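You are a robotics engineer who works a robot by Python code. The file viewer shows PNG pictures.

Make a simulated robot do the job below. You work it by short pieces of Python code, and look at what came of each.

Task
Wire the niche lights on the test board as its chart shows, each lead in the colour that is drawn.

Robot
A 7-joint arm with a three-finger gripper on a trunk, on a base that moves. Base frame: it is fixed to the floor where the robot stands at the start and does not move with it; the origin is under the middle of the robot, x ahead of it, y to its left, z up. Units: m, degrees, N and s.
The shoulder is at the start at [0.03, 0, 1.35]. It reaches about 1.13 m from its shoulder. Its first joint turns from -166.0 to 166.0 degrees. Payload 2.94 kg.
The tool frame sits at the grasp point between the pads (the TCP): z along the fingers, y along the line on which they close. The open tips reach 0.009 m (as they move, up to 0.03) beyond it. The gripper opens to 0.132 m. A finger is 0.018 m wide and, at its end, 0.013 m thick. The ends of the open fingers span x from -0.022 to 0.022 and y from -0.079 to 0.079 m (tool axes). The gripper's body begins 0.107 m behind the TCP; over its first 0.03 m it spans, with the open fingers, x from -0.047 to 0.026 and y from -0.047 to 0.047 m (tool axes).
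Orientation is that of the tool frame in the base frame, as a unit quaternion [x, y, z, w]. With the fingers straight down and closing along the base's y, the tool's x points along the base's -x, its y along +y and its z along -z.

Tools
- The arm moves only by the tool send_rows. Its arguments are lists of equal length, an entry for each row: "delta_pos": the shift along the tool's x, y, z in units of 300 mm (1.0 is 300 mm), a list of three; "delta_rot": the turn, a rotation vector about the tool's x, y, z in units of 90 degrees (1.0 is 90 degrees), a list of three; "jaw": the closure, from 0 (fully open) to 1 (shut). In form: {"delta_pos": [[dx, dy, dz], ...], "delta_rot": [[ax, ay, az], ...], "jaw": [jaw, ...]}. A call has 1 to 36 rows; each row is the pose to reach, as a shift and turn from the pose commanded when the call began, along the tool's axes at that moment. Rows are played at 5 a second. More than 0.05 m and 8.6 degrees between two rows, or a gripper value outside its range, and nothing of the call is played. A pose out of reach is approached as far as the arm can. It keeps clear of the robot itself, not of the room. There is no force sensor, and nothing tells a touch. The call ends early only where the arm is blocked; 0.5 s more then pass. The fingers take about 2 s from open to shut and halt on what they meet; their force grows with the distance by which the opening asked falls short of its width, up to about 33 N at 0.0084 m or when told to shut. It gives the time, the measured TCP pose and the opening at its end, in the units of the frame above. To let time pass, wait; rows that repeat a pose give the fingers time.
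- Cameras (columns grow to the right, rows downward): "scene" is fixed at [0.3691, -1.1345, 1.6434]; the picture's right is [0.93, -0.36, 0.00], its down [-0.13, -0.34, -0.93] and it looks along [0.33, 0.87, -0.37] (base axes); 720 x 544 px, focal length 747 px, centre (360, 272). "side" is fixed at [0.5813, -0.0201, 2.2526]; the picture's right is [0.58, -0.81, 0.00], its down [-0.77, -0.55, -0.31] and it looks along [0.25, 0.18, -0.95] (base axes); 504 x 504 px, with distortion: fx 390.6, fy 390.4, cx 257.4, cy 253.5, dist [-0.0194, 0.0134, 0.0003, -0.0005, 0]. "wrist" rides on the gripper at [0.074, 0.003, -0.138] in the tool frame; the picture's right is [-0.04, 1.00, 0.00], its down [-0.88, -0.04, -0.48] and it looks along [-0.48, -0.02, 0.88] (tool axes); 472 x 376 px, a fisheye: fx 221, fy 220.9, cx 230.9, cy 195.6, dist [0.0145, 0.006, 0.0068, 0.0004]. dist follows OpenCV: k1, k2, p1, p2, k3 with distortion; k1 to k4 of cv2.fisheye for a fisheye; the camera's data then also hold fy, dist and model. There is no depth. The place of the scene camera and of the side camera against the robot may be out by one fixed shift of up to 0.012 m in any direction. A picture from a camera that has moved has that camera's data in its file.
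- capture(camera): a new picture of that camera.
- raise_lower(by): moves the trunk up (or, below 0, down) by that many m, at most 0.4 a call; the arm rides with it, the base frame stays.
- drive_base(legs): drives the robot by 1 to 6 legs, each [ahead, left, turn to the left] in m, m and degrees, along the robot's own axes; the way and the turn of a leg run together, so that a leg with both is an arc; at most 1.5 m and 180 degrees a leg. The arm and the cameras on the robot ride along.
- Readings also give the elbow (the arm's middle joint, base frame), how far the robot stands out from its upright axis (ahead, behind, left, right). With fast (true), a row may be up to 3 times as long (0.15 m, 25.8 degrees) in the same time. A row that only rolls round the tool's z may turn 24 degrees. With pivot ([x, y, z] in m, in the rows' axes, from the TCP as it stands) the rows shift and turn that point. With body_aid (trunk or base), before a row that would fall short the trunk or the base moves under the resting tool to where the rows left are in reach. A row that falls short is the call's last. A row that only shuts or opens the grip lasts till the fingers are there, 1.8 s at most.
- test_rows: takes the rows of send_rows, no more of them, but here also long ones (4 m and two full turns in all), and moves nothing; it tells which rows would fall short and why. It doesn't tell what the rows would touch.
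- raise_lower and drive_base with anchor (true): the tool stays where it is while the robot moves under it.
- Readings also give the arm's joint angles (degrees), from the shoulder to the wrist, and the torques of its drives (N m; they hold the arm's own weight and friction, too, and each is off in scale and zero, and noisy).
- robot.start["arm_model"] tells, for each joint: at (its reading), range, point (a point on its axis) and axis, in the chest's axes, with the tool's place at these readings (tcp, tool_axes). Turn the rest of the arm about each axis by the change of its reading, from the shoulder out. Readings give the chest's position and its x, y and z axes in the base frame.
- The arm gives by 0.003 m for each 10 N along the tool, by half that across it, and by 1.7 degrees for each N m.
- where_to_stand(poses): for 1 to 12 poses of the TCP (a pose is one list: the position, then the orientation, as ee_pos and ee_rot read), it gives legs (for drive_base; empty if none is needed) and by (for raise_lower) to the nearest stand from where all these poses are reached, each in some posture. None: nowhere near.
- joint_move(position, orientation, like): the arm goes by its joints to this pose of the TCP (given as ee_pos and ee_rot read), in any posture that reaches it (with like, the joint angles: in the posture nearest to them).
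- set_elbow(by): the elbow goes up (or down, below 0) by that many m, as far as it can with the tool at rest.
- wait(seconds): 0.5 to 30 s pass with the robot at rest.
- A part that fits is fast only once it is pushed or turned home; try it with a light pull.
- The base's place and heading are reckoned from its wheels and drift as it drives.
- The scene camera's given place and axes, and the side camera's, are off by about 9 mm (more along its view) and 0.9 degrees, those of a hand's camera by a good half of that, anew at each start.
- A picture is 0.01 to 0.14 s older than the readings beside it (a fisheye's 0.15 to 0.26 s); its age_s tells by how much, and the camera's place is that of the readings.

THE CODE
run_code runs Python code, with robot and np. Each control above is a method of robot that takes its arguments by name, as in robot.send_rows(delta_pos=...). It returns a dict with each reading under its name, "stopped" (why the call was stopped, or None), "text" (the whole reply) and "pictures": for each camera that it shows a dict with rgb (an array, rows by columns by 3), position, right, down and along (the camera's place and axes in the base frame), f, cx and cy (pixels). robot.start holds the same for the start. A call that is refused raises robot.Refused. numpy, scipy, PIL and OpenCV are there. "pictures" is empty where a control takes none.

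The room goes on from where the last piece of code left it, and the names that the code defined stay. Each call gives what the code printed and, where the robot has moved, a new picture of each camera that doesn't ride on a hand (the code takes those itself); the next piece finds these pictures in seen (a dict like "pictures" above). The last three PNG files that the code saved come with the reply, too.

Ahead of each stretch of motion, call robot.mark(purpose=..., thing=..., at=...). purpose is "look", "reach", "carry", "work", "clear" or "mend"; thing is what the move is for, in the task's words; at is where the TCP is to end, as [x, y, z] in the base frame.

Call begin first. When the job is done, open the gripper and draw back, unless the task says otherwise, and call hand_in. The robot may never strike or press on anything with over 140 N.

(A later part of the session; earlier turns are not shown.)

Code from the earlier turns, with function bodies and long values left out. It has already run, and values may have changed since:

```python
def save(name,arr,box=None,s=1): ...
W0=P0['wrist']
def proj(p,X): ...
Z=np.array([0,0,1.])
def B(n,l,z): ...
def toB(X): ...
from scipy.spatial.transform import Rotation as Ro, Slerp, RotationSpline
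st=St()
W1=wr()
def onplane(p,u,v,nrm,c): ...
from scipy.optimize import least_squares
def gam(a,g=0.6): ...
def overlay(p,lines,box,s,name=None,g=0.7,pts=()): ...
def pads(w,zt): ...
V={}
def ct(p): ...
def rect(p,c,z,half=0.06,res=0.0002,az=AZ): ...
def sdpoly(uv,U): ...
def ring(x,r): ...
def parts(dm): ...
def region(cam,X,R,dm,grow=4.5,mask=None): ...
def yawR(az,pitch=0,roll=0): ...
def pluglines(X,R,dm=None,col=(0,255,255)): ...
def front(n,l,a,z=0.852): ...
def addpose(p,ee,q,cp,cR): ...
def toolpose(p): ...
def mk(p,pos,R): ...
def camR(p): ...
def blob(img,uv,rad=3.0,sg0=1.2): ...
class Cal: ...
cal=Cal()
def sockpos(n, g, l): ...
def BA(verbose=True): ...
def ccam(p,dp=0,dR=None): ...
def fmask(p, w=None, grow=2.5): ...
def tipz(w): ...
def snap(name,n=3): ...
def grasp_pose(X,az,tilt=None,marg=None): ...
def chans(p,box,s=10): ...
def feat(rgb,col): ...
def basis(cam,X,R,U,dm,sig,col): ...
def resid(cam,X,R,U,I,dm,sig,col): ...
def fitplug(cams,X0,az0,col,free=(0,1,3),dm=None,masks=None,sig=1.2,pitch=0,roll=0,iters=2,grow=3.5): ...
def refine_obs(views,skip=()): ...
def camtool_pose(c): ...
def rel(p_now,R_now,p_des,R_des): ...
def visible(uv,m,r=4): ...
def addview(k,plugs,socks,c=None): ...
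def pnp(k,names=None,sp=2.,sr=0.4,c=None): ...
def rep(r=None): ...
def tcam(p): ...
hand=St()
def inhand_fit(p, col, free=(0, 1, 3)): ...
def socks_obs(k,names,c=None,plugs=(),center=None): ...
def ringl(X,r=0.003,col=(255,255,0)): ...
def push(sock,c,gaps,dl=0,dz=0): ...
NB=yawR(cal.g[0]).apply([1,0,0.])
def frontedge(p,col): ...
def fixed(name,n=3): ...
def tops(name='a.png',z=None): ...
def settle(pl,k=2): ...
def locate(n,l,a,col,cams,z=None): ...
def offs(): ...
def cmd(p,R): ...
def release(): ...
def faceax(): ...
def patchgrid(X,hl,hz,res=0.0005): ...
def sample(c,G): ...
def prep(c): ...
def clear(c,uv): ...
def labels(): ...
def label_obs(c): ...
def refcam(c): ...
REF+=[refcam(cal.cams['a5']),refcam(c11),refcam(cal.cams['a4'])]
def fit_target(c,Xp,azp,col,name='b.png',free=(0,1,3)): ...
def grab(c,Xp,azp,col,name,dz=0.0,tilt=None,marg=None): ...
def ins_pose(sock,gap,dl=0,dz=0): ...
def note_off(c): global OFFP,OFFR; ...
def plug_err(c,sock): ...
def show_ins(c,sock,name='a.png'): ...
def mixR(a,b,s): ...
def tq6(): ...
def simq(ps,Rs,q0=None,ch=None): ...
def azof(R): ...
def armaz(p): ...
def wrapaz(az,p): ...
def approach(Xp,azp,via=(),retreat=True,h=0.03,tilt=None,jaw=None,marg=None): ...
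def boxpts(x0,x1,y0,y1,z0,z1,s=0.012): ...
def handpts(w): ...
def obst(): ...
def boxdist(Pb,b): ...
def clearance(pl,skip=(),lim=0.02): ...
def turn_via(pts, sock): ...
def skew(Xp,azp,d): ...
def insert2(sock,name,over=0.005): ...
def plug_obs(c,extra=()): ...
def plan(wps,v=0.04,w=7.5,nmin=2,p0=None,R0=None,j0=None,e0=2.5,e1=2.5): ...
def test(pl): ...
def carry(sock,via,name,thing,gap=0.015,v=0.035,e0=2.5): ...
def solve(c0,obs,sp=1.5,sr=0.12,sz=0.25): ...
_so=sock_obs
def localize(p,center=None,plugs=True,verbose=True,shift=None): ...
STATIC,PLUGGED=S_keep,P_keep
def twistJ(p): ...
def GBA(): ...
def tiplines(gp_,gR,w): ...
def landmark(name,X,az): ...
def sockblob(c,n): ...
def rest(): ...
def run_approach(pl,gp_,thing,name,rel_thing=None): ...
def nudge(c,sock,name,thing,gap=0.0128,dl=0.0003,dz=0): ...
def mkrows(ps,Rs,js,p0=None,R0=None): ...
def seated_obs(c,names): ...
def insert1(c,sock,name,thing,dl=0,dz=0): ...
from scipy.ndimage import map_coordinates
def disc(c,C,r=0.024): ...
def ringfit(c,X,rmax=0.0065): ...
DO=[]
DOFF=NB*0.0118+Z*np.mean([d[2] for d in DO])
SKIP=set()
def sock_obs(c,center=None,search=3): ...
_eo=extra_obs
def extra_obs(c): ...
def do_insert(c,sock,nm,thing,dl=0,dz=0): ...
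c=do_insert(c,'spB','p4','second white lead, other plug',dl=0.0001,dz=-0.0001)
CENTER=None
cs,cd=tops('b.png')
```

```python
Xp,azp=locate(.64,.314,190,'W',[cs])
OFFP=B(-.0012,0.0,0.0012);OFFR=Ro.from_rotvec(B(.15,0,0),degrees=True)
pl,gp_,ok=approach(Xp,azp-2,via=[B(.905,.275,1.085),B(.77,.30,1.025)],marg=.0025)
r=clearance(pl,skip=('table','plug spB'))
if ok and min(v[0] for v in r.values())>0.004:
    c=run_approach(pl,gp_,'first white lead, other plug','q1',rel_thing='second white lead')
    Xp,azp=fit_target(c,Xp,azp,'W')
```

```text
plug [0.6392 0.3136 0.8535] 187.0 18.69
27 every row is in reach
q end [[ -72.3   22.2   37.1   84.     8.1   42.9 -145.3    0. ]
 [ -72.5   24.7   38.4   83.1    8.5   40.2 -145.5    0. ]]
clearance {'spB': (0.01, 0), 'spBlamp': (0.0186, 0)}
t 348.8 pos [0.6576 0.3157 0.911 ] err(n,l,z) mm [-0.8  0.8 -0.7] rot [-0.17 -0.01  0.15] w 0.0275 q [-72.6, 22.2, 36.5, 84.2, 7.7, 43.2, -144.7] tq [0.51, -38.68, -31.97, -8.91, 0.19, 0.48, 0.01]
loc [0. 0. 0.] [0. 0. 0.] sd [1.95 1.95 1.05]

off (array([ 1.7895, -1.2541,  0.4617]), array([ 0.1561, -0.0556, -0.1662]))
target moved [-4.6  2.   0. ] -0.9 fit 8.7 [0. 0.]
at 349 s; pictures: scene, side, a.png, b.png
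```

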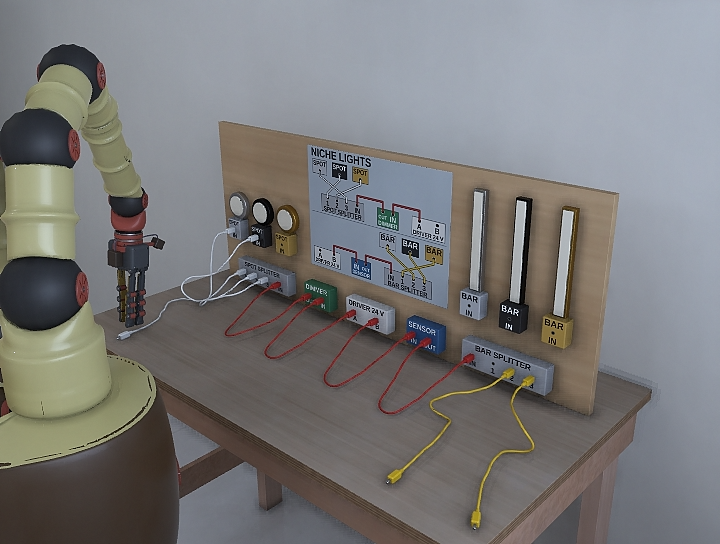

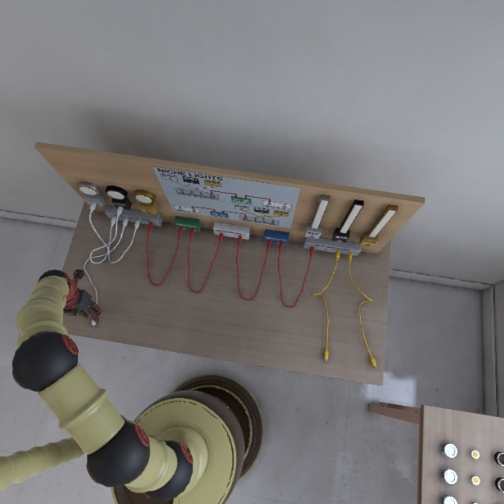

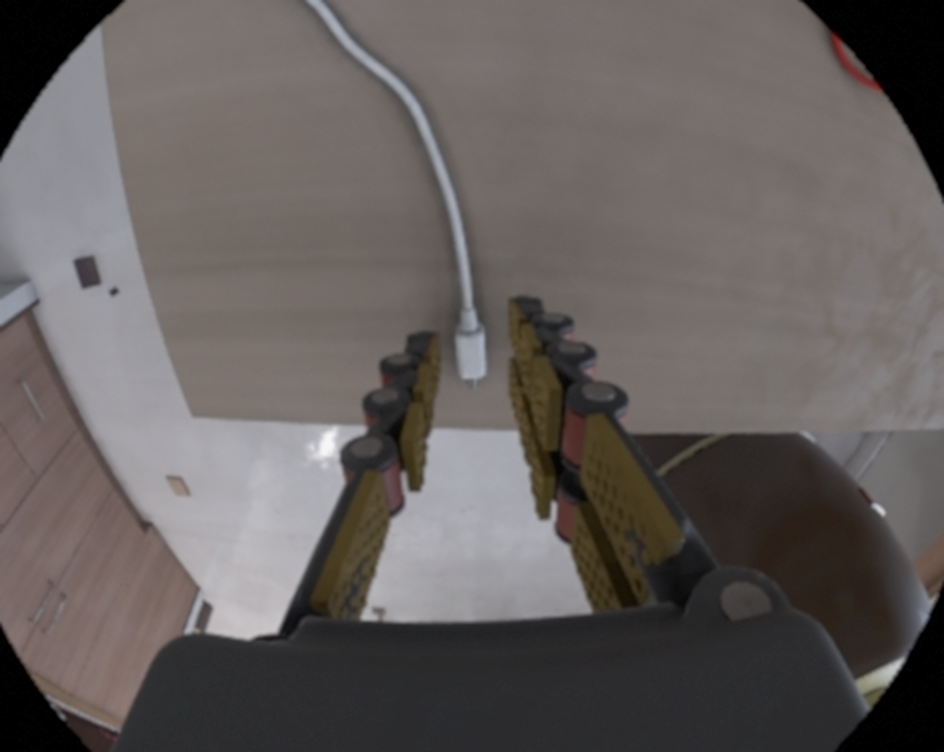

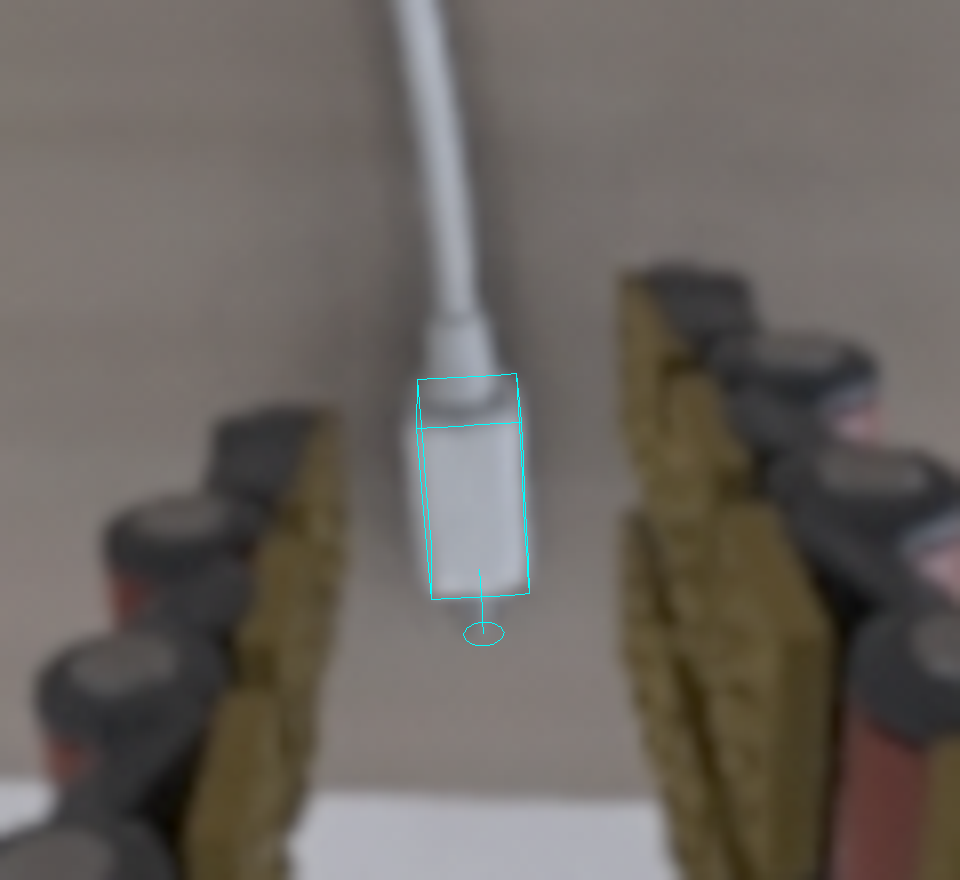

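```python
c=grab(c,*skew(Xp,azp,0),'W','q2',dz=0.0003,marg=0.002)
```

```text
t 351.1 pos [0.6503 0.3173 0.882 ] err(n,l,z) mm [-1.7  1.5  0.5] rot [-0.29 -0.16 -0.21] w 0.0127 q [-73.3, 24.4, 37.8, 83.5, 7.7, 40.3, -145.0] tq [0.36, -38.14, -30.04, -7.63, 0.49, 0.19, -0.04]
loc [0. 0. 0.] [0. 0. 0.] sd [1.95 1.95 1.05]

at grasp [ 0.23 -0.28  0.44]
in hand [-23.8439  -0.2114  31.5474] yaw [179.9218  -7.8095 179.6906]
[117 118 120 120 121 123 126 128 130 131 133 136 139 134 112  92  86  86  87  88  88  87]
at 351 s; pictures: scene, side, a.png
```

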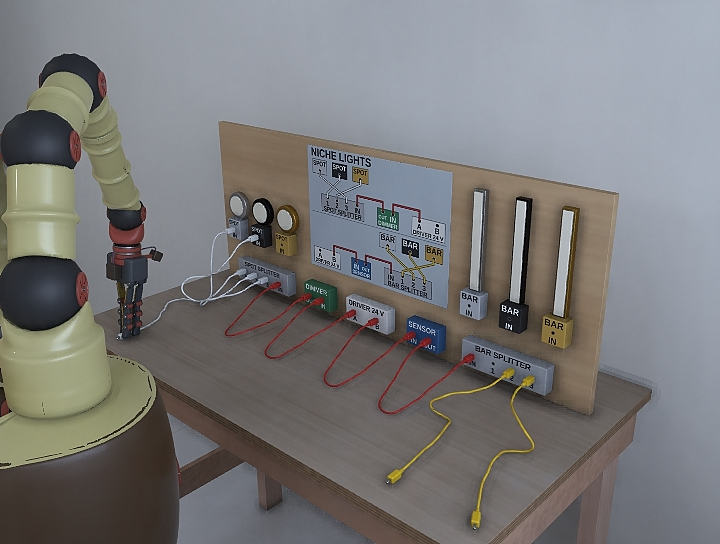

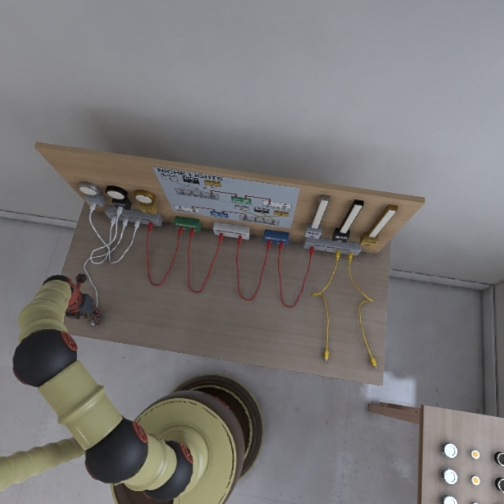

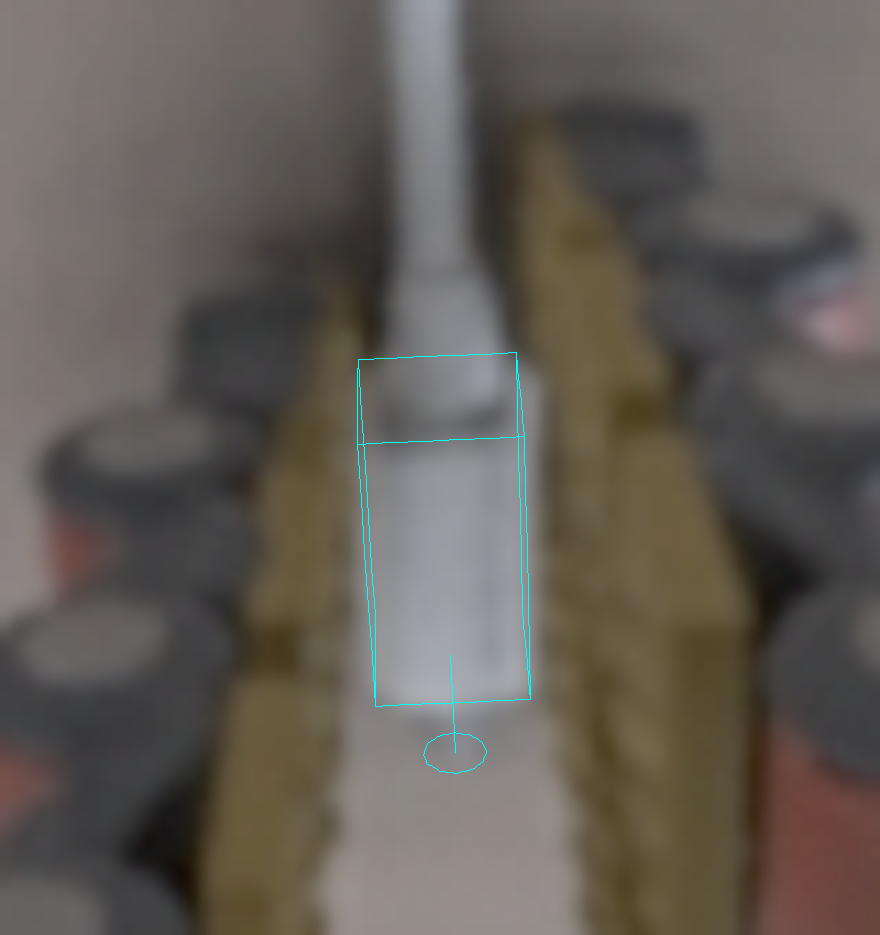

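```python
hand.X[0]=-0.0242;hand.X[2]=0.0312
OFFP=B(-.0007,-.002,.0012);OFFR=Ro.from_rotvec(B(.25,.15,-.2),degrees=True)
via=turn_via([(.657,.316,.92,0.06),(.725,.295,1.0,.40),(.82,.225,1.06,.78),(.903,.182,1.058,1)],None)
tp,tR=cmd(*ins_pose('spG',0.015))
pl=plan([(a,b,1.) for a,b in via]+[(tp-NB*0.018+Z*0.003,tR,1.),(tp,tR,1.)],v=0.035)
clearance(pl,skip=('table',))
c=carry('spG',via,'q3','first white lead, other plug')
```

```text
clearance {'spG': (0.0178, 27)}
30 every row is in reach
t 357.2 pos [0.9761 0.1762 1.0402] err(n,l,z) mm [-0.8  2.9 -0.2] rot [-0.38  0.04  0.36] w 0.0127 q [-49.6, 32.2, 21.6, 66.6, -3.9, 52.3, 25.6] tq [0.34, -47.37, -36.41, -12.18, -0.07, -0.31, -0.03]
loc [ 0.32  0.29 -0.04] [-0.06 -0.   -0.13] sd [0.26 0.17 0.26]
spG(-0.1,-0.0) DIMOUT_t(0.1,0.1) spSdisc(0.1,0.1) spBdisc(0.0,-0.2) spGdisc(0.1,0.2)
off (array([ 0.0874, -3.2556,  0.8477]), array([ 0.4478, -0.0721, -0.17  ]))
plug from home (n,l,z) mm [-15.9    1.14   0.25] angle [-0.2   0.22 -0.03]
[59 60 62 65 67 71 75 79 81 82 83 82 72 55 41 36 35 34 33 36 38 39]
at 357 s; pictures: scene, side, a.png, b.png
```

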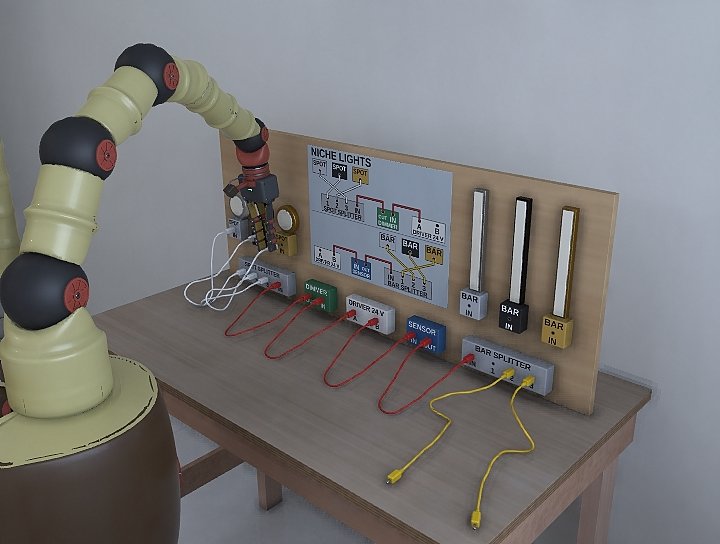

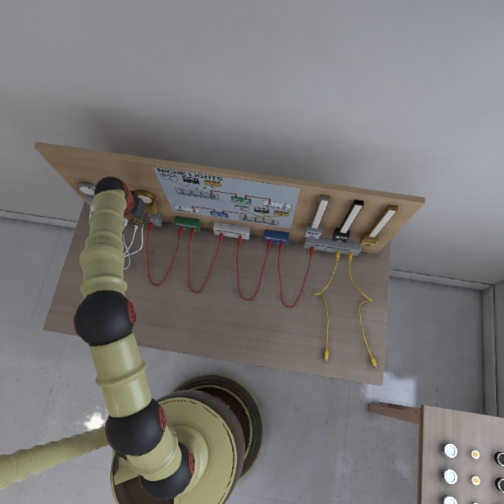

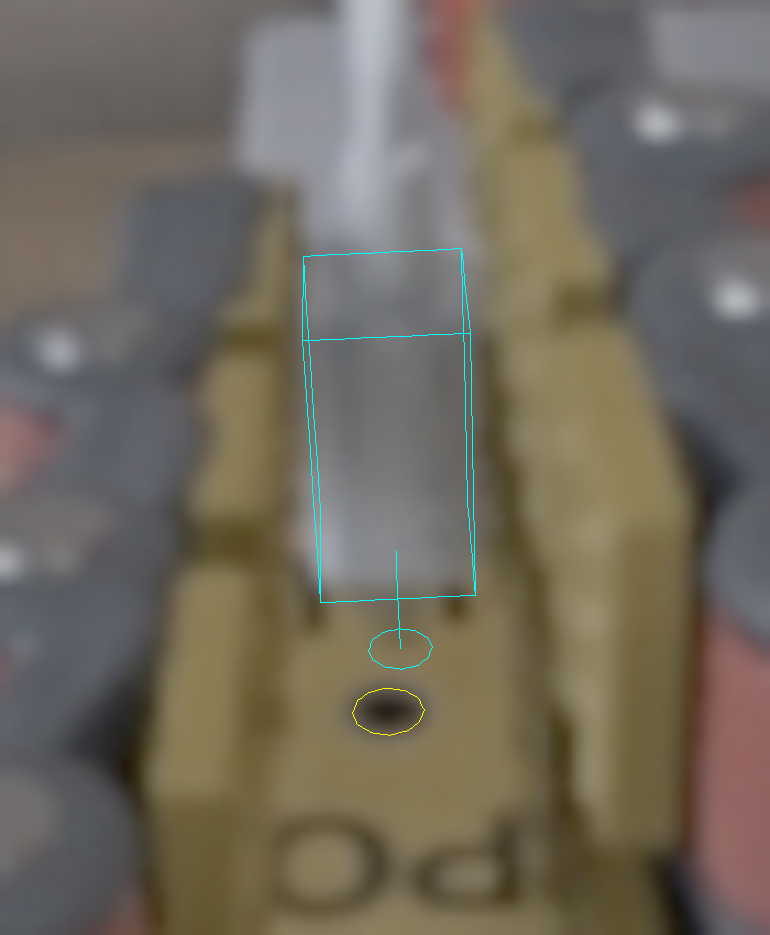

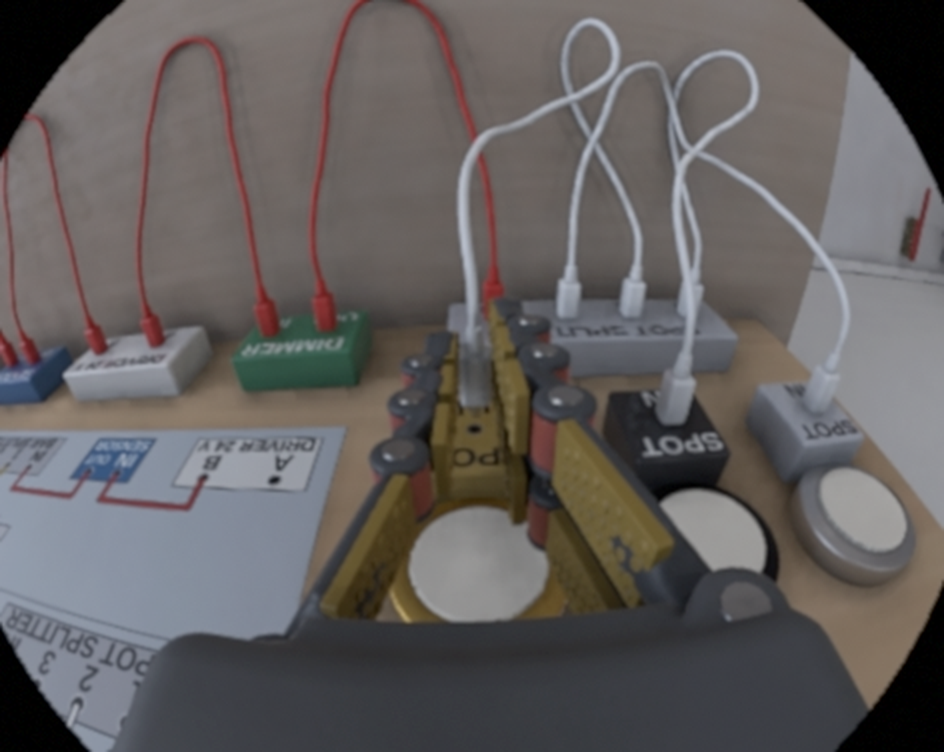

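```python
hand.X[0]=-0.0236
c=do_insert(c,'spG','q4','first white lead, other plug',dl=0.0003,dz=0.0)
cs,cd=tops('b.png')
```

```text
socket seen off by l,z -0.05 -0.06
plug from home (n,l,z) mm [-16.49   1.19   0.17] angle [-0.2   0.22 -0.03]
t 358.5 pos [0.9857 0.1757 1.04  ] err(n,l,z) mm [-2.6  3.5 -0.2] rot [-0.11  0.26  0.36] w 0.0127 q [-49.0, 33.7, 21.0, 65.0, -3.3, 52.9, 24.7] tq [2.11, -47.8, -39.14, -14.44, -0.68, -1.46, 0.07]
dtq [ 1.8 -0.4 -2.7 -2.3 -0.6 -1.2  0.1]
loc [ 1.02 -0.08 -0.85] [ 0.04 -0.05  0.03] sd [0.25 0.25 0.23]
plug from home (n,l,z) mm [-6.64  0.04 -0.76] angle [0.25 0.13 0.15]
[59 60 61 62 64 67 69 71 73 74 75 74 66 50 36 29 25 22 23 26 27 27]
t 359.4 pos [0.9925 0.1748 1.038 ] err(n,l,z) mm [-6.3  2.7 -2.2] rot [-0.33  0.79  0.23] w 0.0127 q [-48.7, 35.6, 20.1, 63.0, -3.0, 54.5, 24.1] tq [4.4, -49.18, -42.2, -17.87, -1.47, -4.28, 0.05]
dtq push [ 4.1 -1.8 -5.8 -5.7 -1.4 -4.   0.1]
t 360.1 pos [0.9913 0.1748 1.0399] err(n,l,z) mm [ 1.2  2.6 -0.3] rot [-0.12 -0.33  0.27] w 0.0127 q [-49.0, 33.9, 20.9, 64.6, -3.5, 52.6, 24.6] tq [0.01, -46.84, -34.6, -10.47, -0.01, 1.1, 0.08]
dtq pull [-0.3  0.5  1.8  1.7  0.1  1.4  0.1]
loc [ 1.34  0.12 -0.55] [ 0.01  0.05 -0.12] sd [0.24 0.31 0.24]
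plug from home (n,l,z) mm [ 0.27 -0.14 -0.39] angle [ 0.34 -0.32 -0.02]
[54 55 57 58 60 63 65 67 69 70 71 67 56 38 26 22 22 25 27 26 24 22]
SEATED spG
at 360 s; pictures: scene, side, a.png, b.png
```

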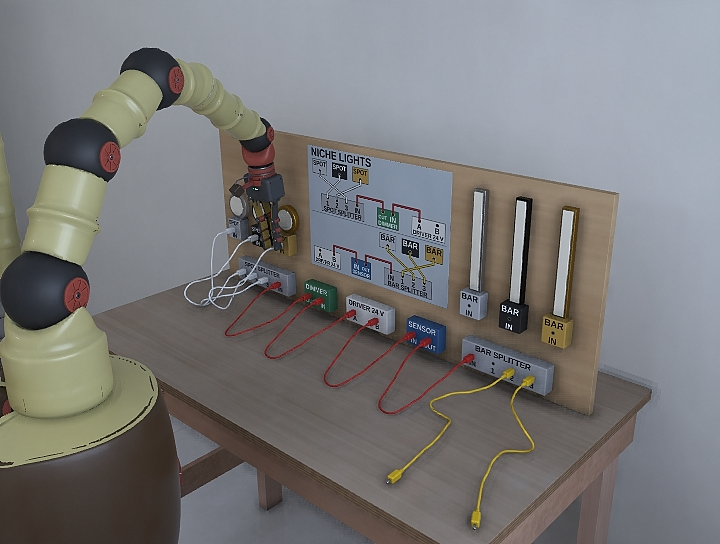

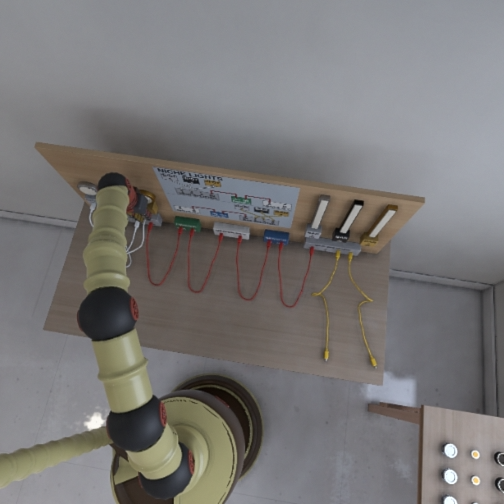

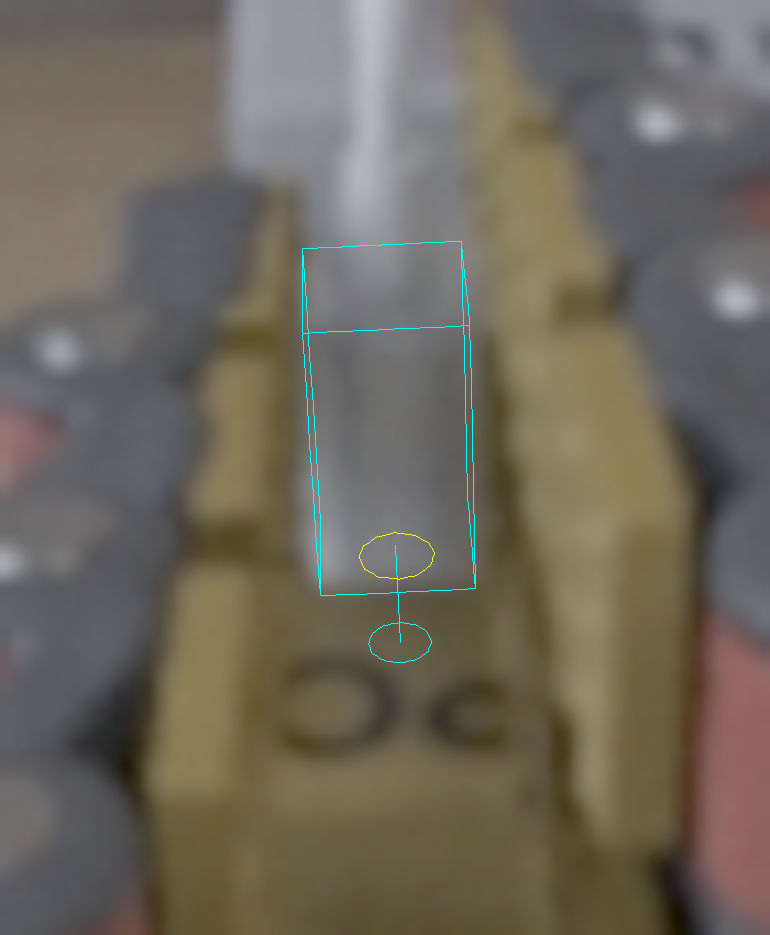

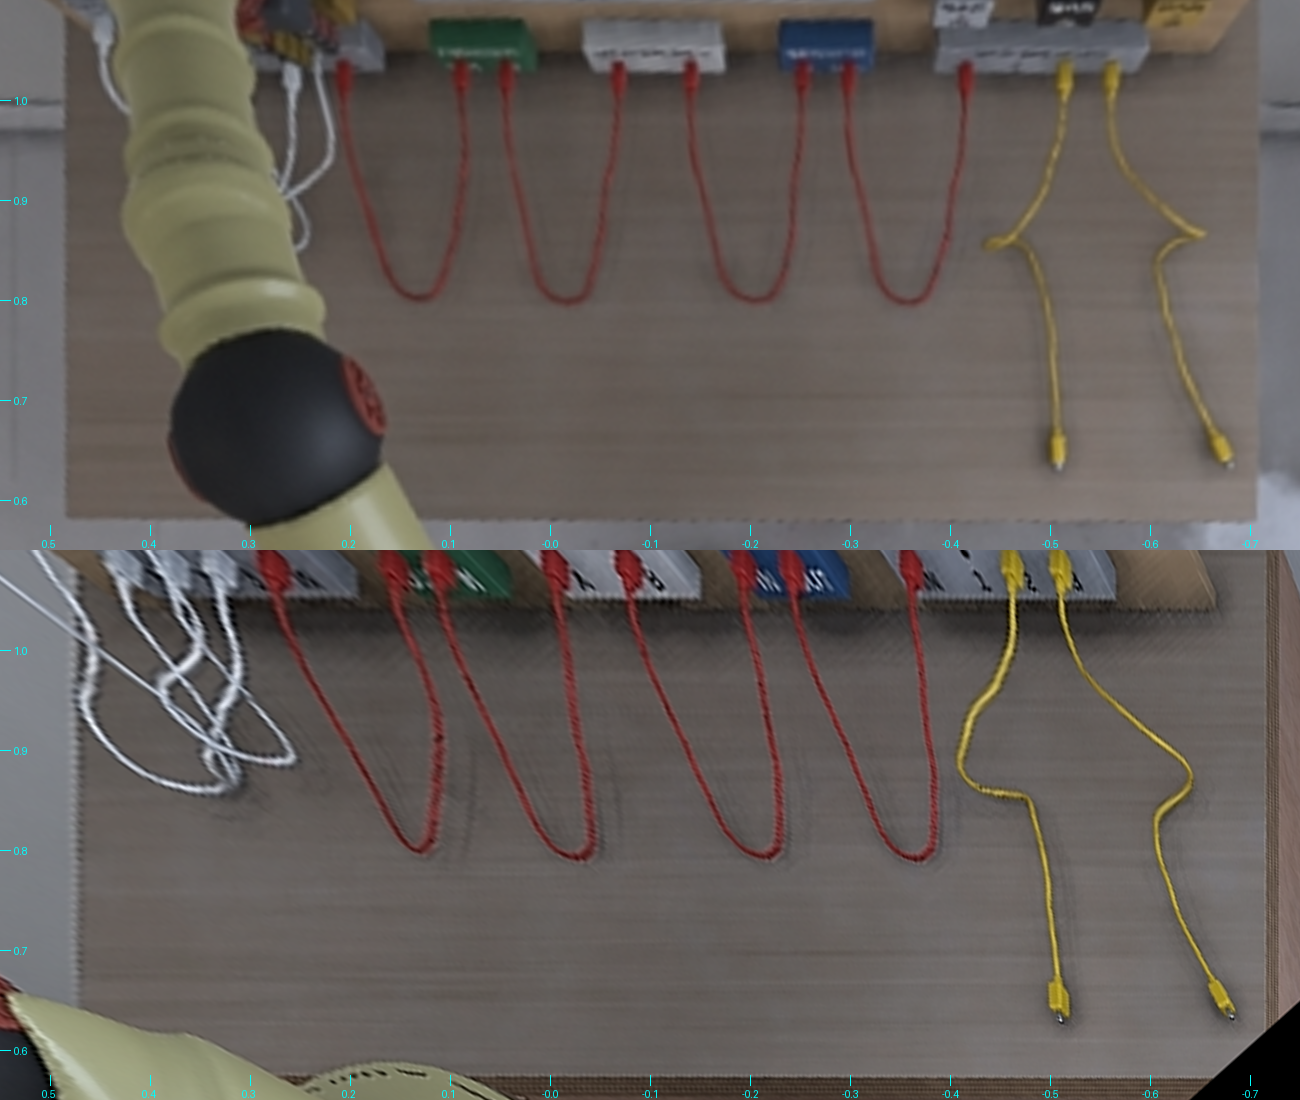

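```python
print(robot.start['arm_model']);print(st.last['text']);print({k:v for k,v in robot.start.items() if k not in('pictures','arm_model','text')})
print(robot.start['text'][:1500])
names=['a0','a1','a2','a3','a4','a5','a6','a7','a8','a9','a10','a11']
for n in names: print(n,np.round(toB(V[n]['position']),3))
rows=[np.hstack([gam(V[n]['rgb'],0.7) for n in names[i:i+3]]) for i in(0,3,6,9)]
save('a.png',np.vstack(rows))
```

```text
{'at': [31.03, -2.77, 24.12, 91.79, 0.07, 66.74, -31.06], 'range': [[-164.0, 164.0], [-84.0, 118.0], [-26.0, 95.0], [2.0, 147.0], [-164.0, 164.0], [-115.0, 115.0], [-172.0, 172.0]], 'point': [[0.0262, 0.0008, -0.1768], [0.0256, 0.0009, 0.0012], [0.0156, 0.0066, 0.2245], [0.118, -0.0552, 0.4179], [0.2361, -0.1262, 0.4047], [0.4576, -0.2593, 0.2951], [0.458, -0.2594, 0.2251]], 'axis': [[0.0032, -0.0007, -1.0], [0.5155, 0.8569, 0.0011], [0.5155, 0.8569, 0.0011], [0.5155, 0.8569, 0.0011], [0.7892, -0.4742, -0.3903], [0.5159, 0.8567, 0.0022], [0.0055, -0.0008, -1.0]], 'slides': [False, False, False, False, False, False, False], 'tcp': [0.4591, -0.2596, 0.0271], 'tool_axes': [[-1.0, -0.0001, -0.0055], [-0.0001, 1.0, -0.0008], [0.0055, -0.0008, -1.0]]}
time: 360.1
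ee_pos: [0.8113, 0.5959, 1.0399]
ee_rot: [-0.226, 0.971, 0.019, 0.069]
gripper_width: 0.0127
joint angles: [-49.0, 33.9, 20.9, 64.6, -3.5, 52.6, 24.6]
joint torques: [0.01, -46.84, -34.6, -10.47, -0.01, 1.1, 0.08]
elbow: [0.525, 0.2837, 1.4776]
joints allow a turn about the tool's z of: [140.0, -190.0]
trunk travel left (down, up): [-0.264, 0.276]
robot x, y, heading: [0.2773, 0.0344, 0.0]
stands out: [0.571, 0.288, 0.608, 0.27]
chest position: [0.2823, 0.0414, 1.1954]
chest axes: [[1.0, -0.0006, -0.0048], [0.0006, 1.0, -0.0057], [0.0048, 0.0057, 1.0]]
{'stopped': None, 'time': 0.0, 'ee_pos': [0.4674, -0.2621, 1.3711], 'ee_rot': [0.0, 1.0, -0.001, -0.001], 'gripper_width': 0.1321, 'joint angles': [31.0, -2.8, 24.1, 91.8, 0.1, 66.7, -31.1], 'joint torques': [0.68, -25.79, -29.69, -12.55, 0.13, 0.22, 0.0], 'elbow': [0.1245, -0.0545, 1.7663], 'trunk travel left (down, up)': [-0.414, 0.126], 'robot x, y, heading': [-0.0001, 0.0021, 0.3], 'stands out': [0.529, 0.27, 0.271, 0.35], 'chest position': [0.0048, -0.0011, 1.3491], 'chest axes': [[1.0, 0.0, -0.0032], [0.0, 1.0, 0.0007], [0.0032, -0.0007, 1.0]]}
time: 0.0
ee_pos: [0.4674, -0.2621, 1.3711]
ee_rot: [0.0, 1.0, -0.001, -0.001]
gripper_width: 0.1321
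joint angles: [31.0, -2.8, 24.1, 91.8, 0.1, 66.7, -31.1]
joint torques: [0.68, -25.79, -29.69, -12.55, 0.13, 0.22, 0.0]
elbow: [0.1245, -0.0545, 1.7663]
trunk travel left (down, up): [-0.414, 0.126]
robot x, y, heading: [-0.0001, 0.0021, 0.3]
stands out: [0.529, 0.27, 0.271, 0.35]
chest position: [0.0048, -0.0011, 1.3491]
chest axes: [[1.0, 0.0, -0.0032], [0.0, 1.0, 0.0007], [0.0032, -0.0007, 1.0]]
a0 [ 0.69  -0.127  1.345]
a1 [ 0.69  -0.126  1.196]
a2 [ 0.752 -0.134  1.039]
a3 [ 0.756 -0.133  1.009]
a4 [ 0.755 -0.133  1.006]
a5 [0.882 0.038 1.053]
a6 [0.889 0.036 1.055]
a7 [0.9   0.036 1.056]
a8 [0.9   0.037 1.056]
a9 [0.9   0.036 1.056]
a10 [0.899 0.036 1.054]
a11 [0.899 0.036 1.055]
at 360 s; pictures: a.png
```

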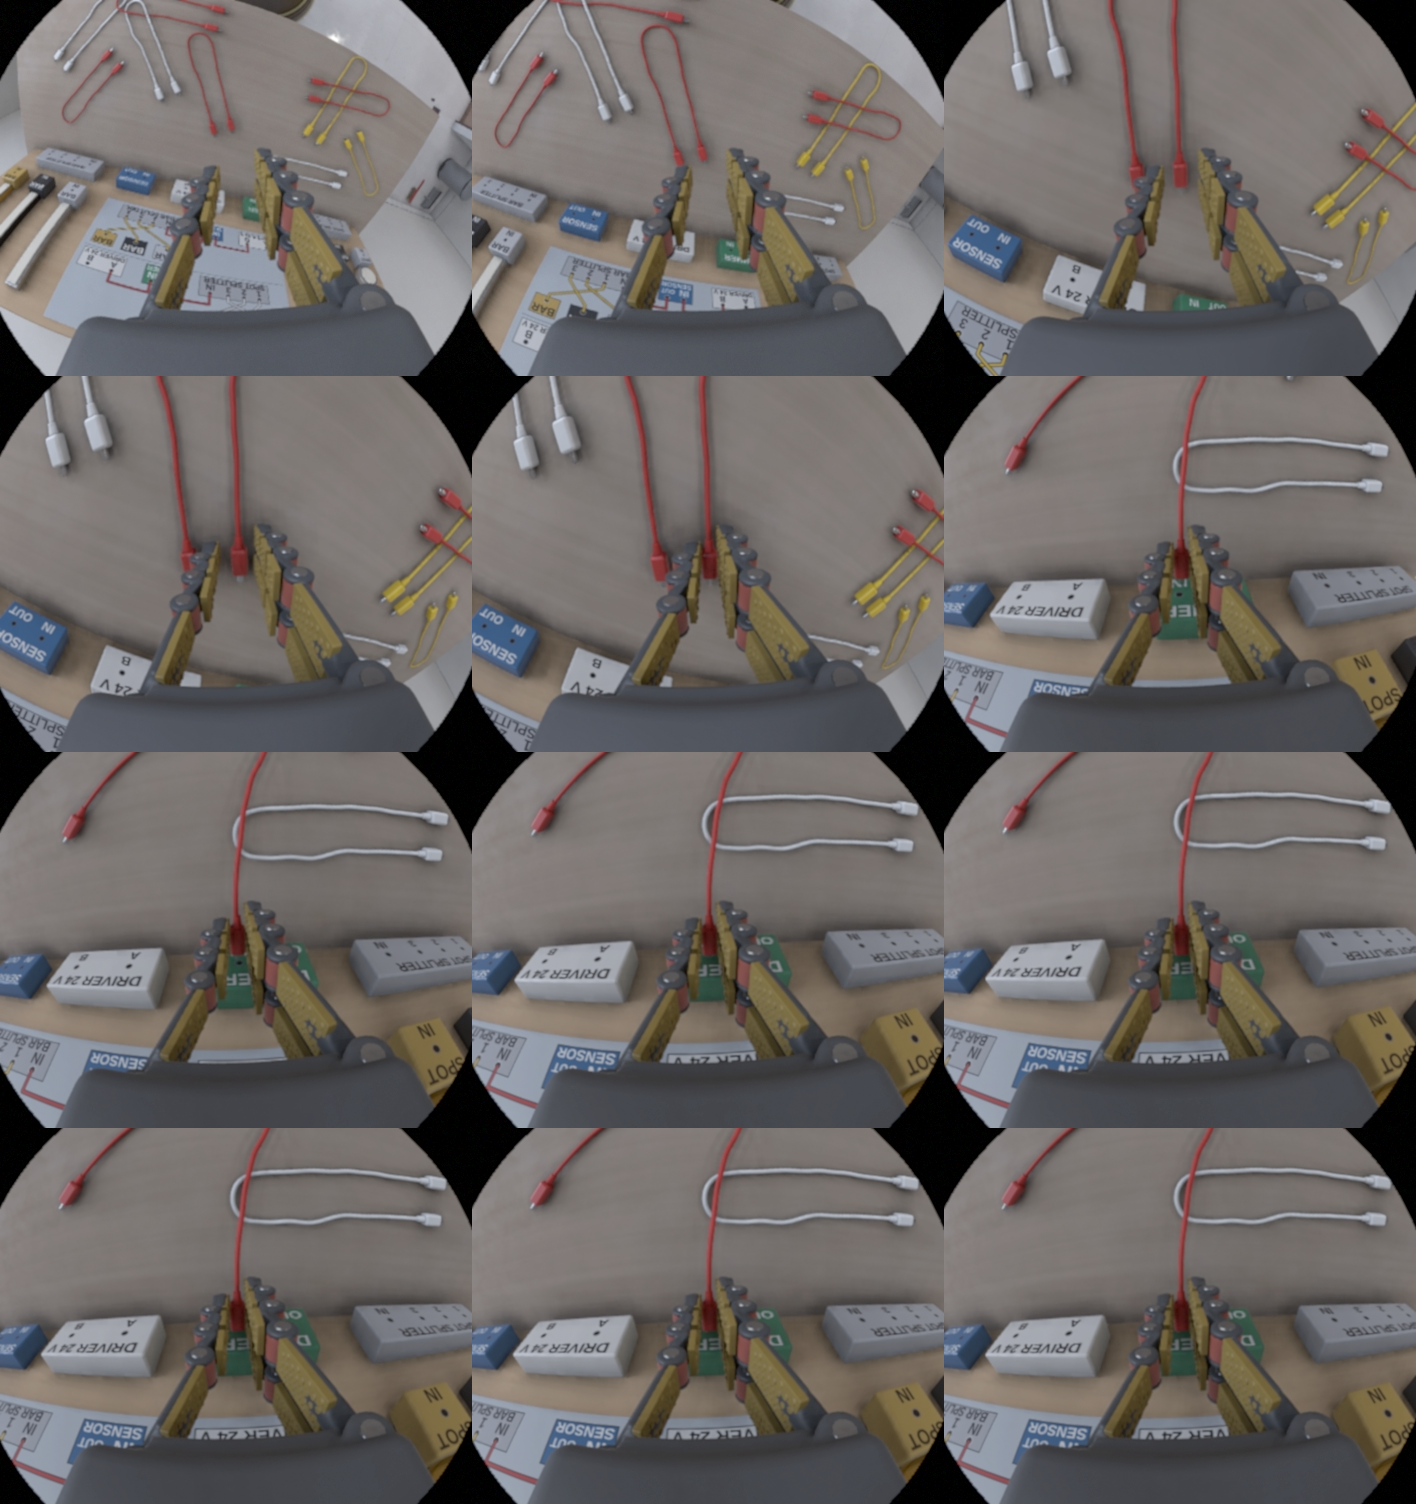

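```python
for n,p in V.items():
    x=toB(p['position'])
    if x[2]>1.3: print(n,np.round(x,3),np.round(toB(p['along']),2))
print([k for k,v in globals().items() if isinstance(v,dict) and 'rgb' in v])
save('a.png',gam(V['W3']['rgb'],0.7),None,3)
save('b.png',gam(V['W2']['rgb'],0.7),None,3)
save('c.png',gam(robot.start['pictures']['side']['rgb'],0.8),None,2.5)
```

```text
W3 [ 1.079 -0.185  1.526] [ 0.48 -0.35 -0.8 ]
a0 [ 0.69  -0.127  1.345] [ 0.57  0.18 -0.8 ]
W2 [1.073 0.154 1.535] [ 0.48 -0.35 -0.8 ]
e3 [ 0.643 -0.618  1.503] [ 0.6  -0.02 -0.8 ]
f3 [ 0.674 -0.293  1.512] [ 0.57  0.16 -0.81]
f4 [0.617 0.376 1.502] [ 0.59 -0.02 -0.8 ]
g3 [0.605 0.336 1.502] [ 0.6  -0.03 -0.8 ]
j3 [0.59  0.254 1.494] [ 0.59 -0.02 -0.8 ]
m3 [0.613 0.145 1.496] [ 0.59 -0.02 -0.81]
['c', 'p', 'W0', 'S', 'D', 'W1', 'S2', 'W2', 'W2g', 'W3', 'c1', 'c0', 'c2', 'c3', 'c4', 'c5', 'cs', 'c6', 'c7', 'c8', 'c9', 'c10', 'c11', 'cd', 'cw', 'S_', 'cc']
at 360 s; pictures: a.png, b.png, c.png
```

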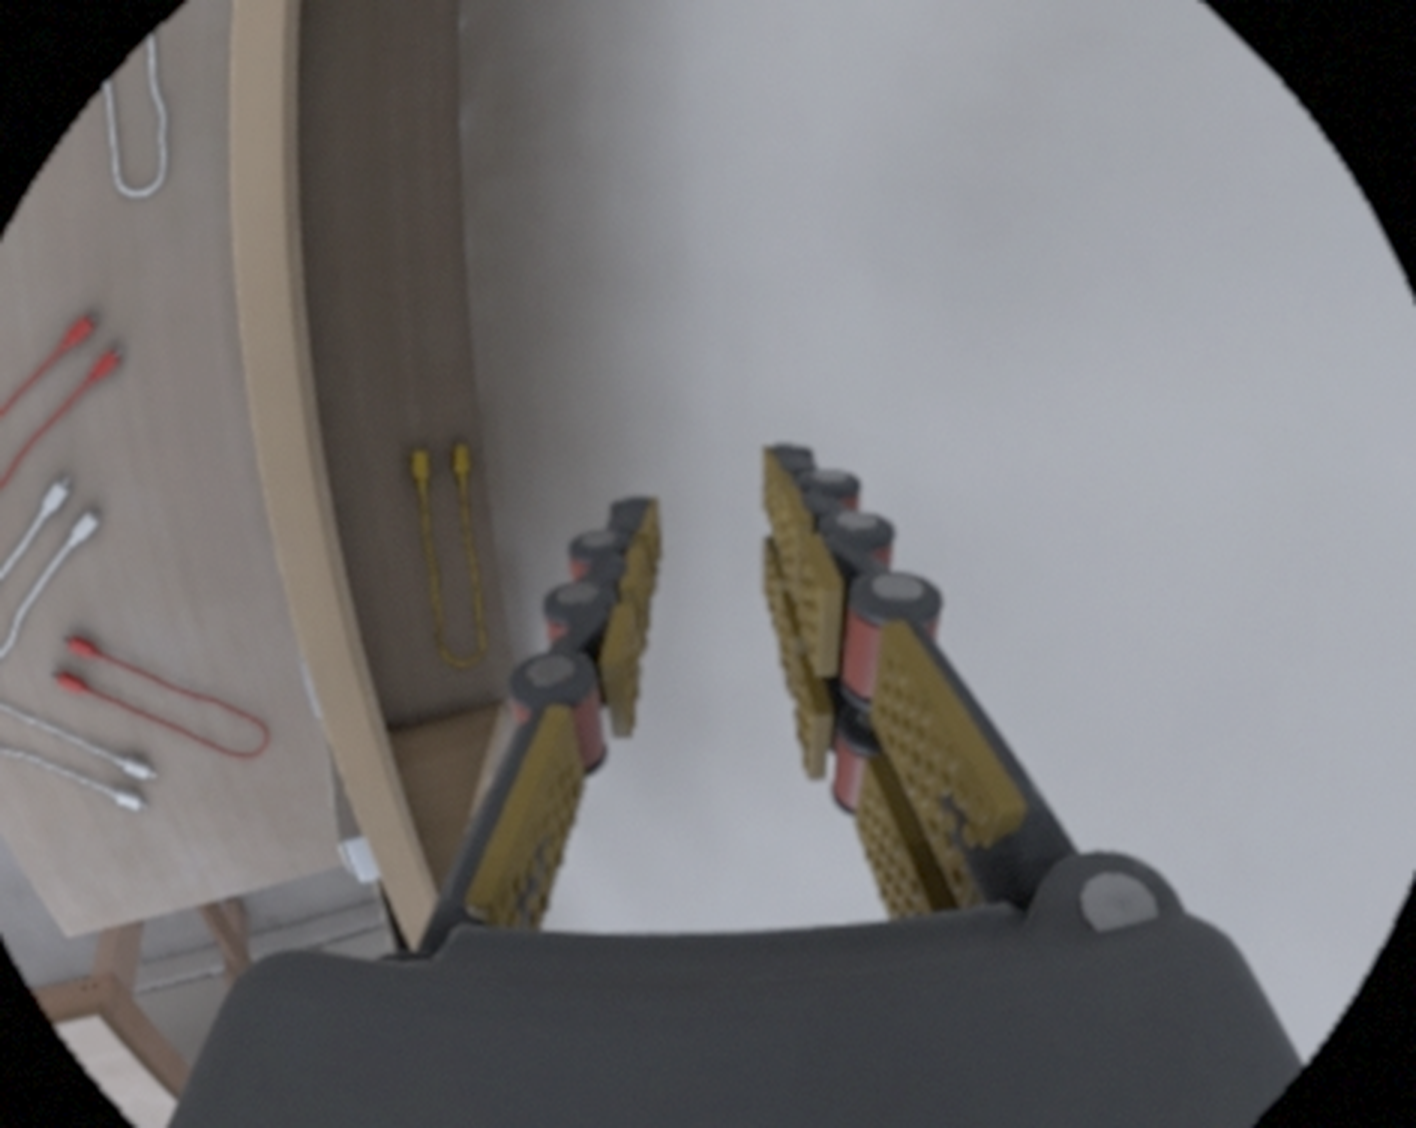

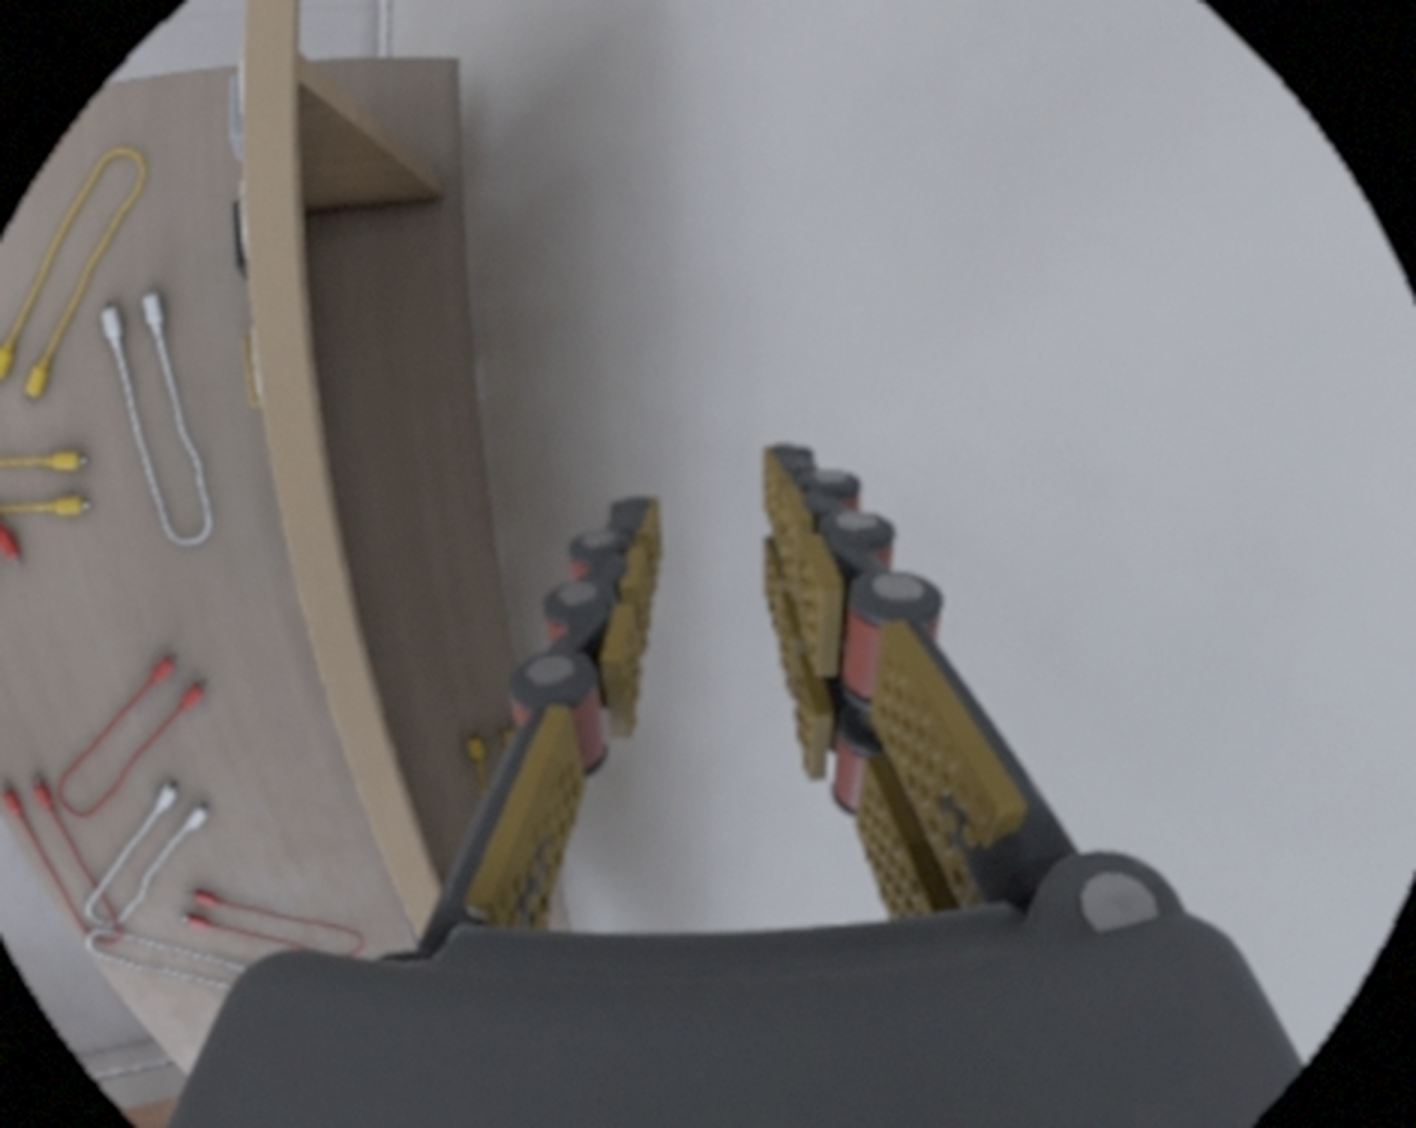

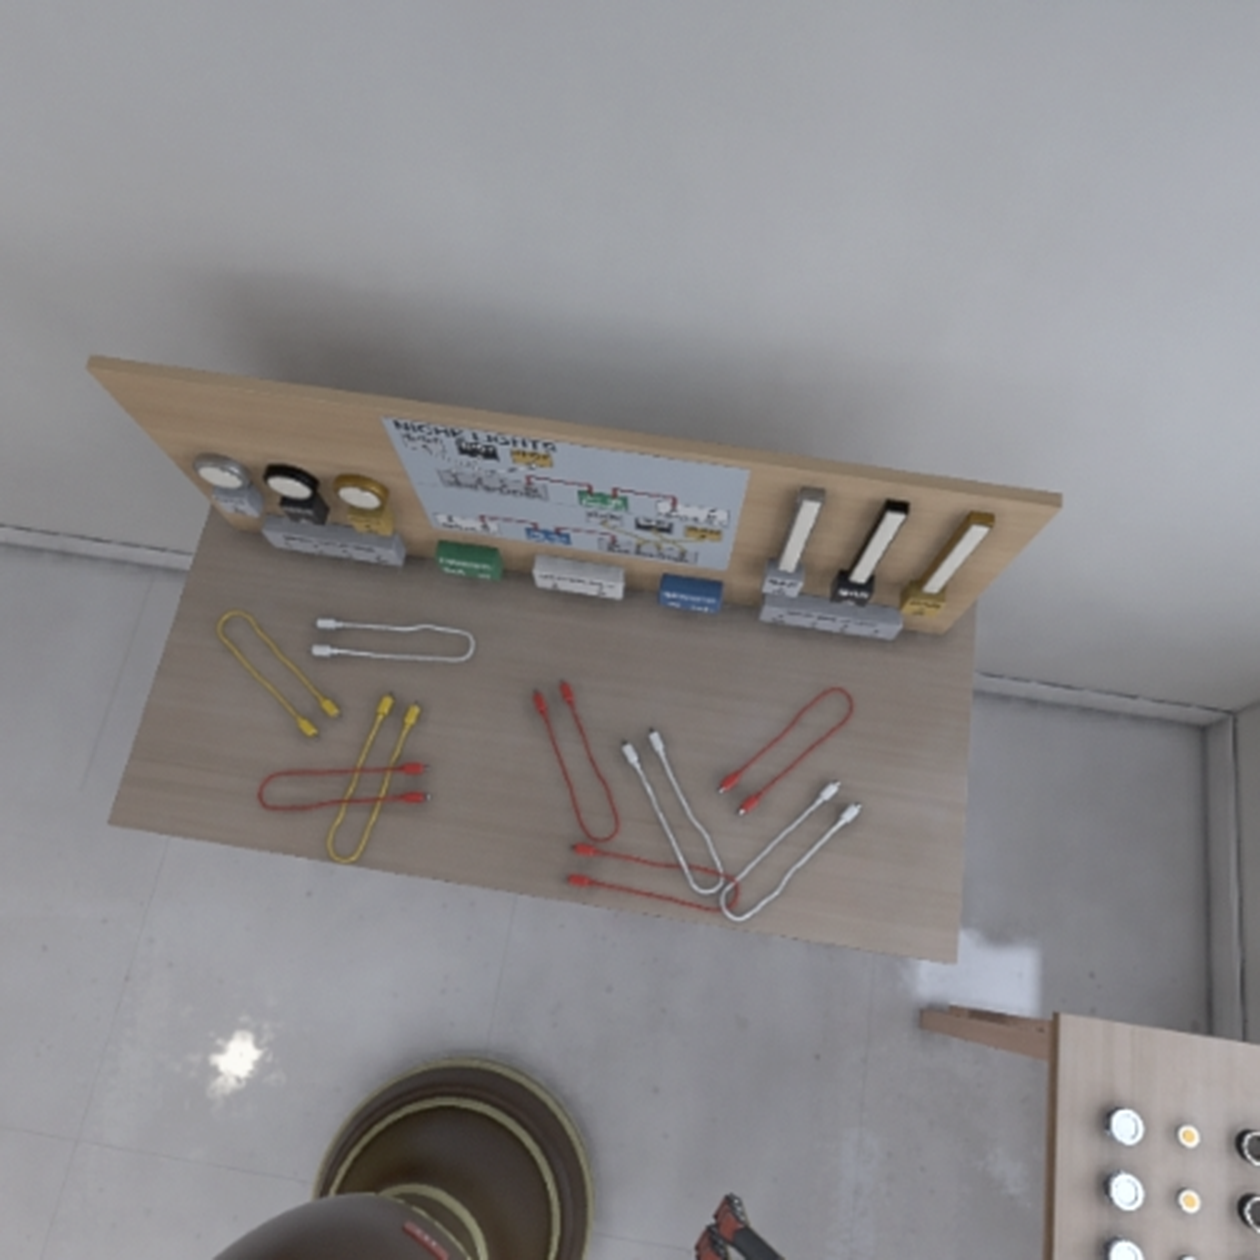

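```python
save('a.png',gam(robot.start['pictures']['scene']['rgb'],0.7),None,2)
cs=fixed('scene',6);save('b.png',gam(cs['rgb'],0.6),(150,380,400,544),5)
save('c.png',np.hstack([gam(W0['rgb'],0.7),gam(W1['rgb'],0.7)]),None,1.6)
for k in('W0','W1'): print(k,np.round(toB(globals()[k]['position']),3),np.round(toB(globals()[k]['along']),2))
```

```text
W0 [ 0.238 -0.407  1.51 ] [ 0.42 -0.23 -0.88]
W1 [ 0.259 -0.455  1.508] [-0.56 -0.61 -0.56]
at 360 s; pictures: a.png, b.png, c.png
```

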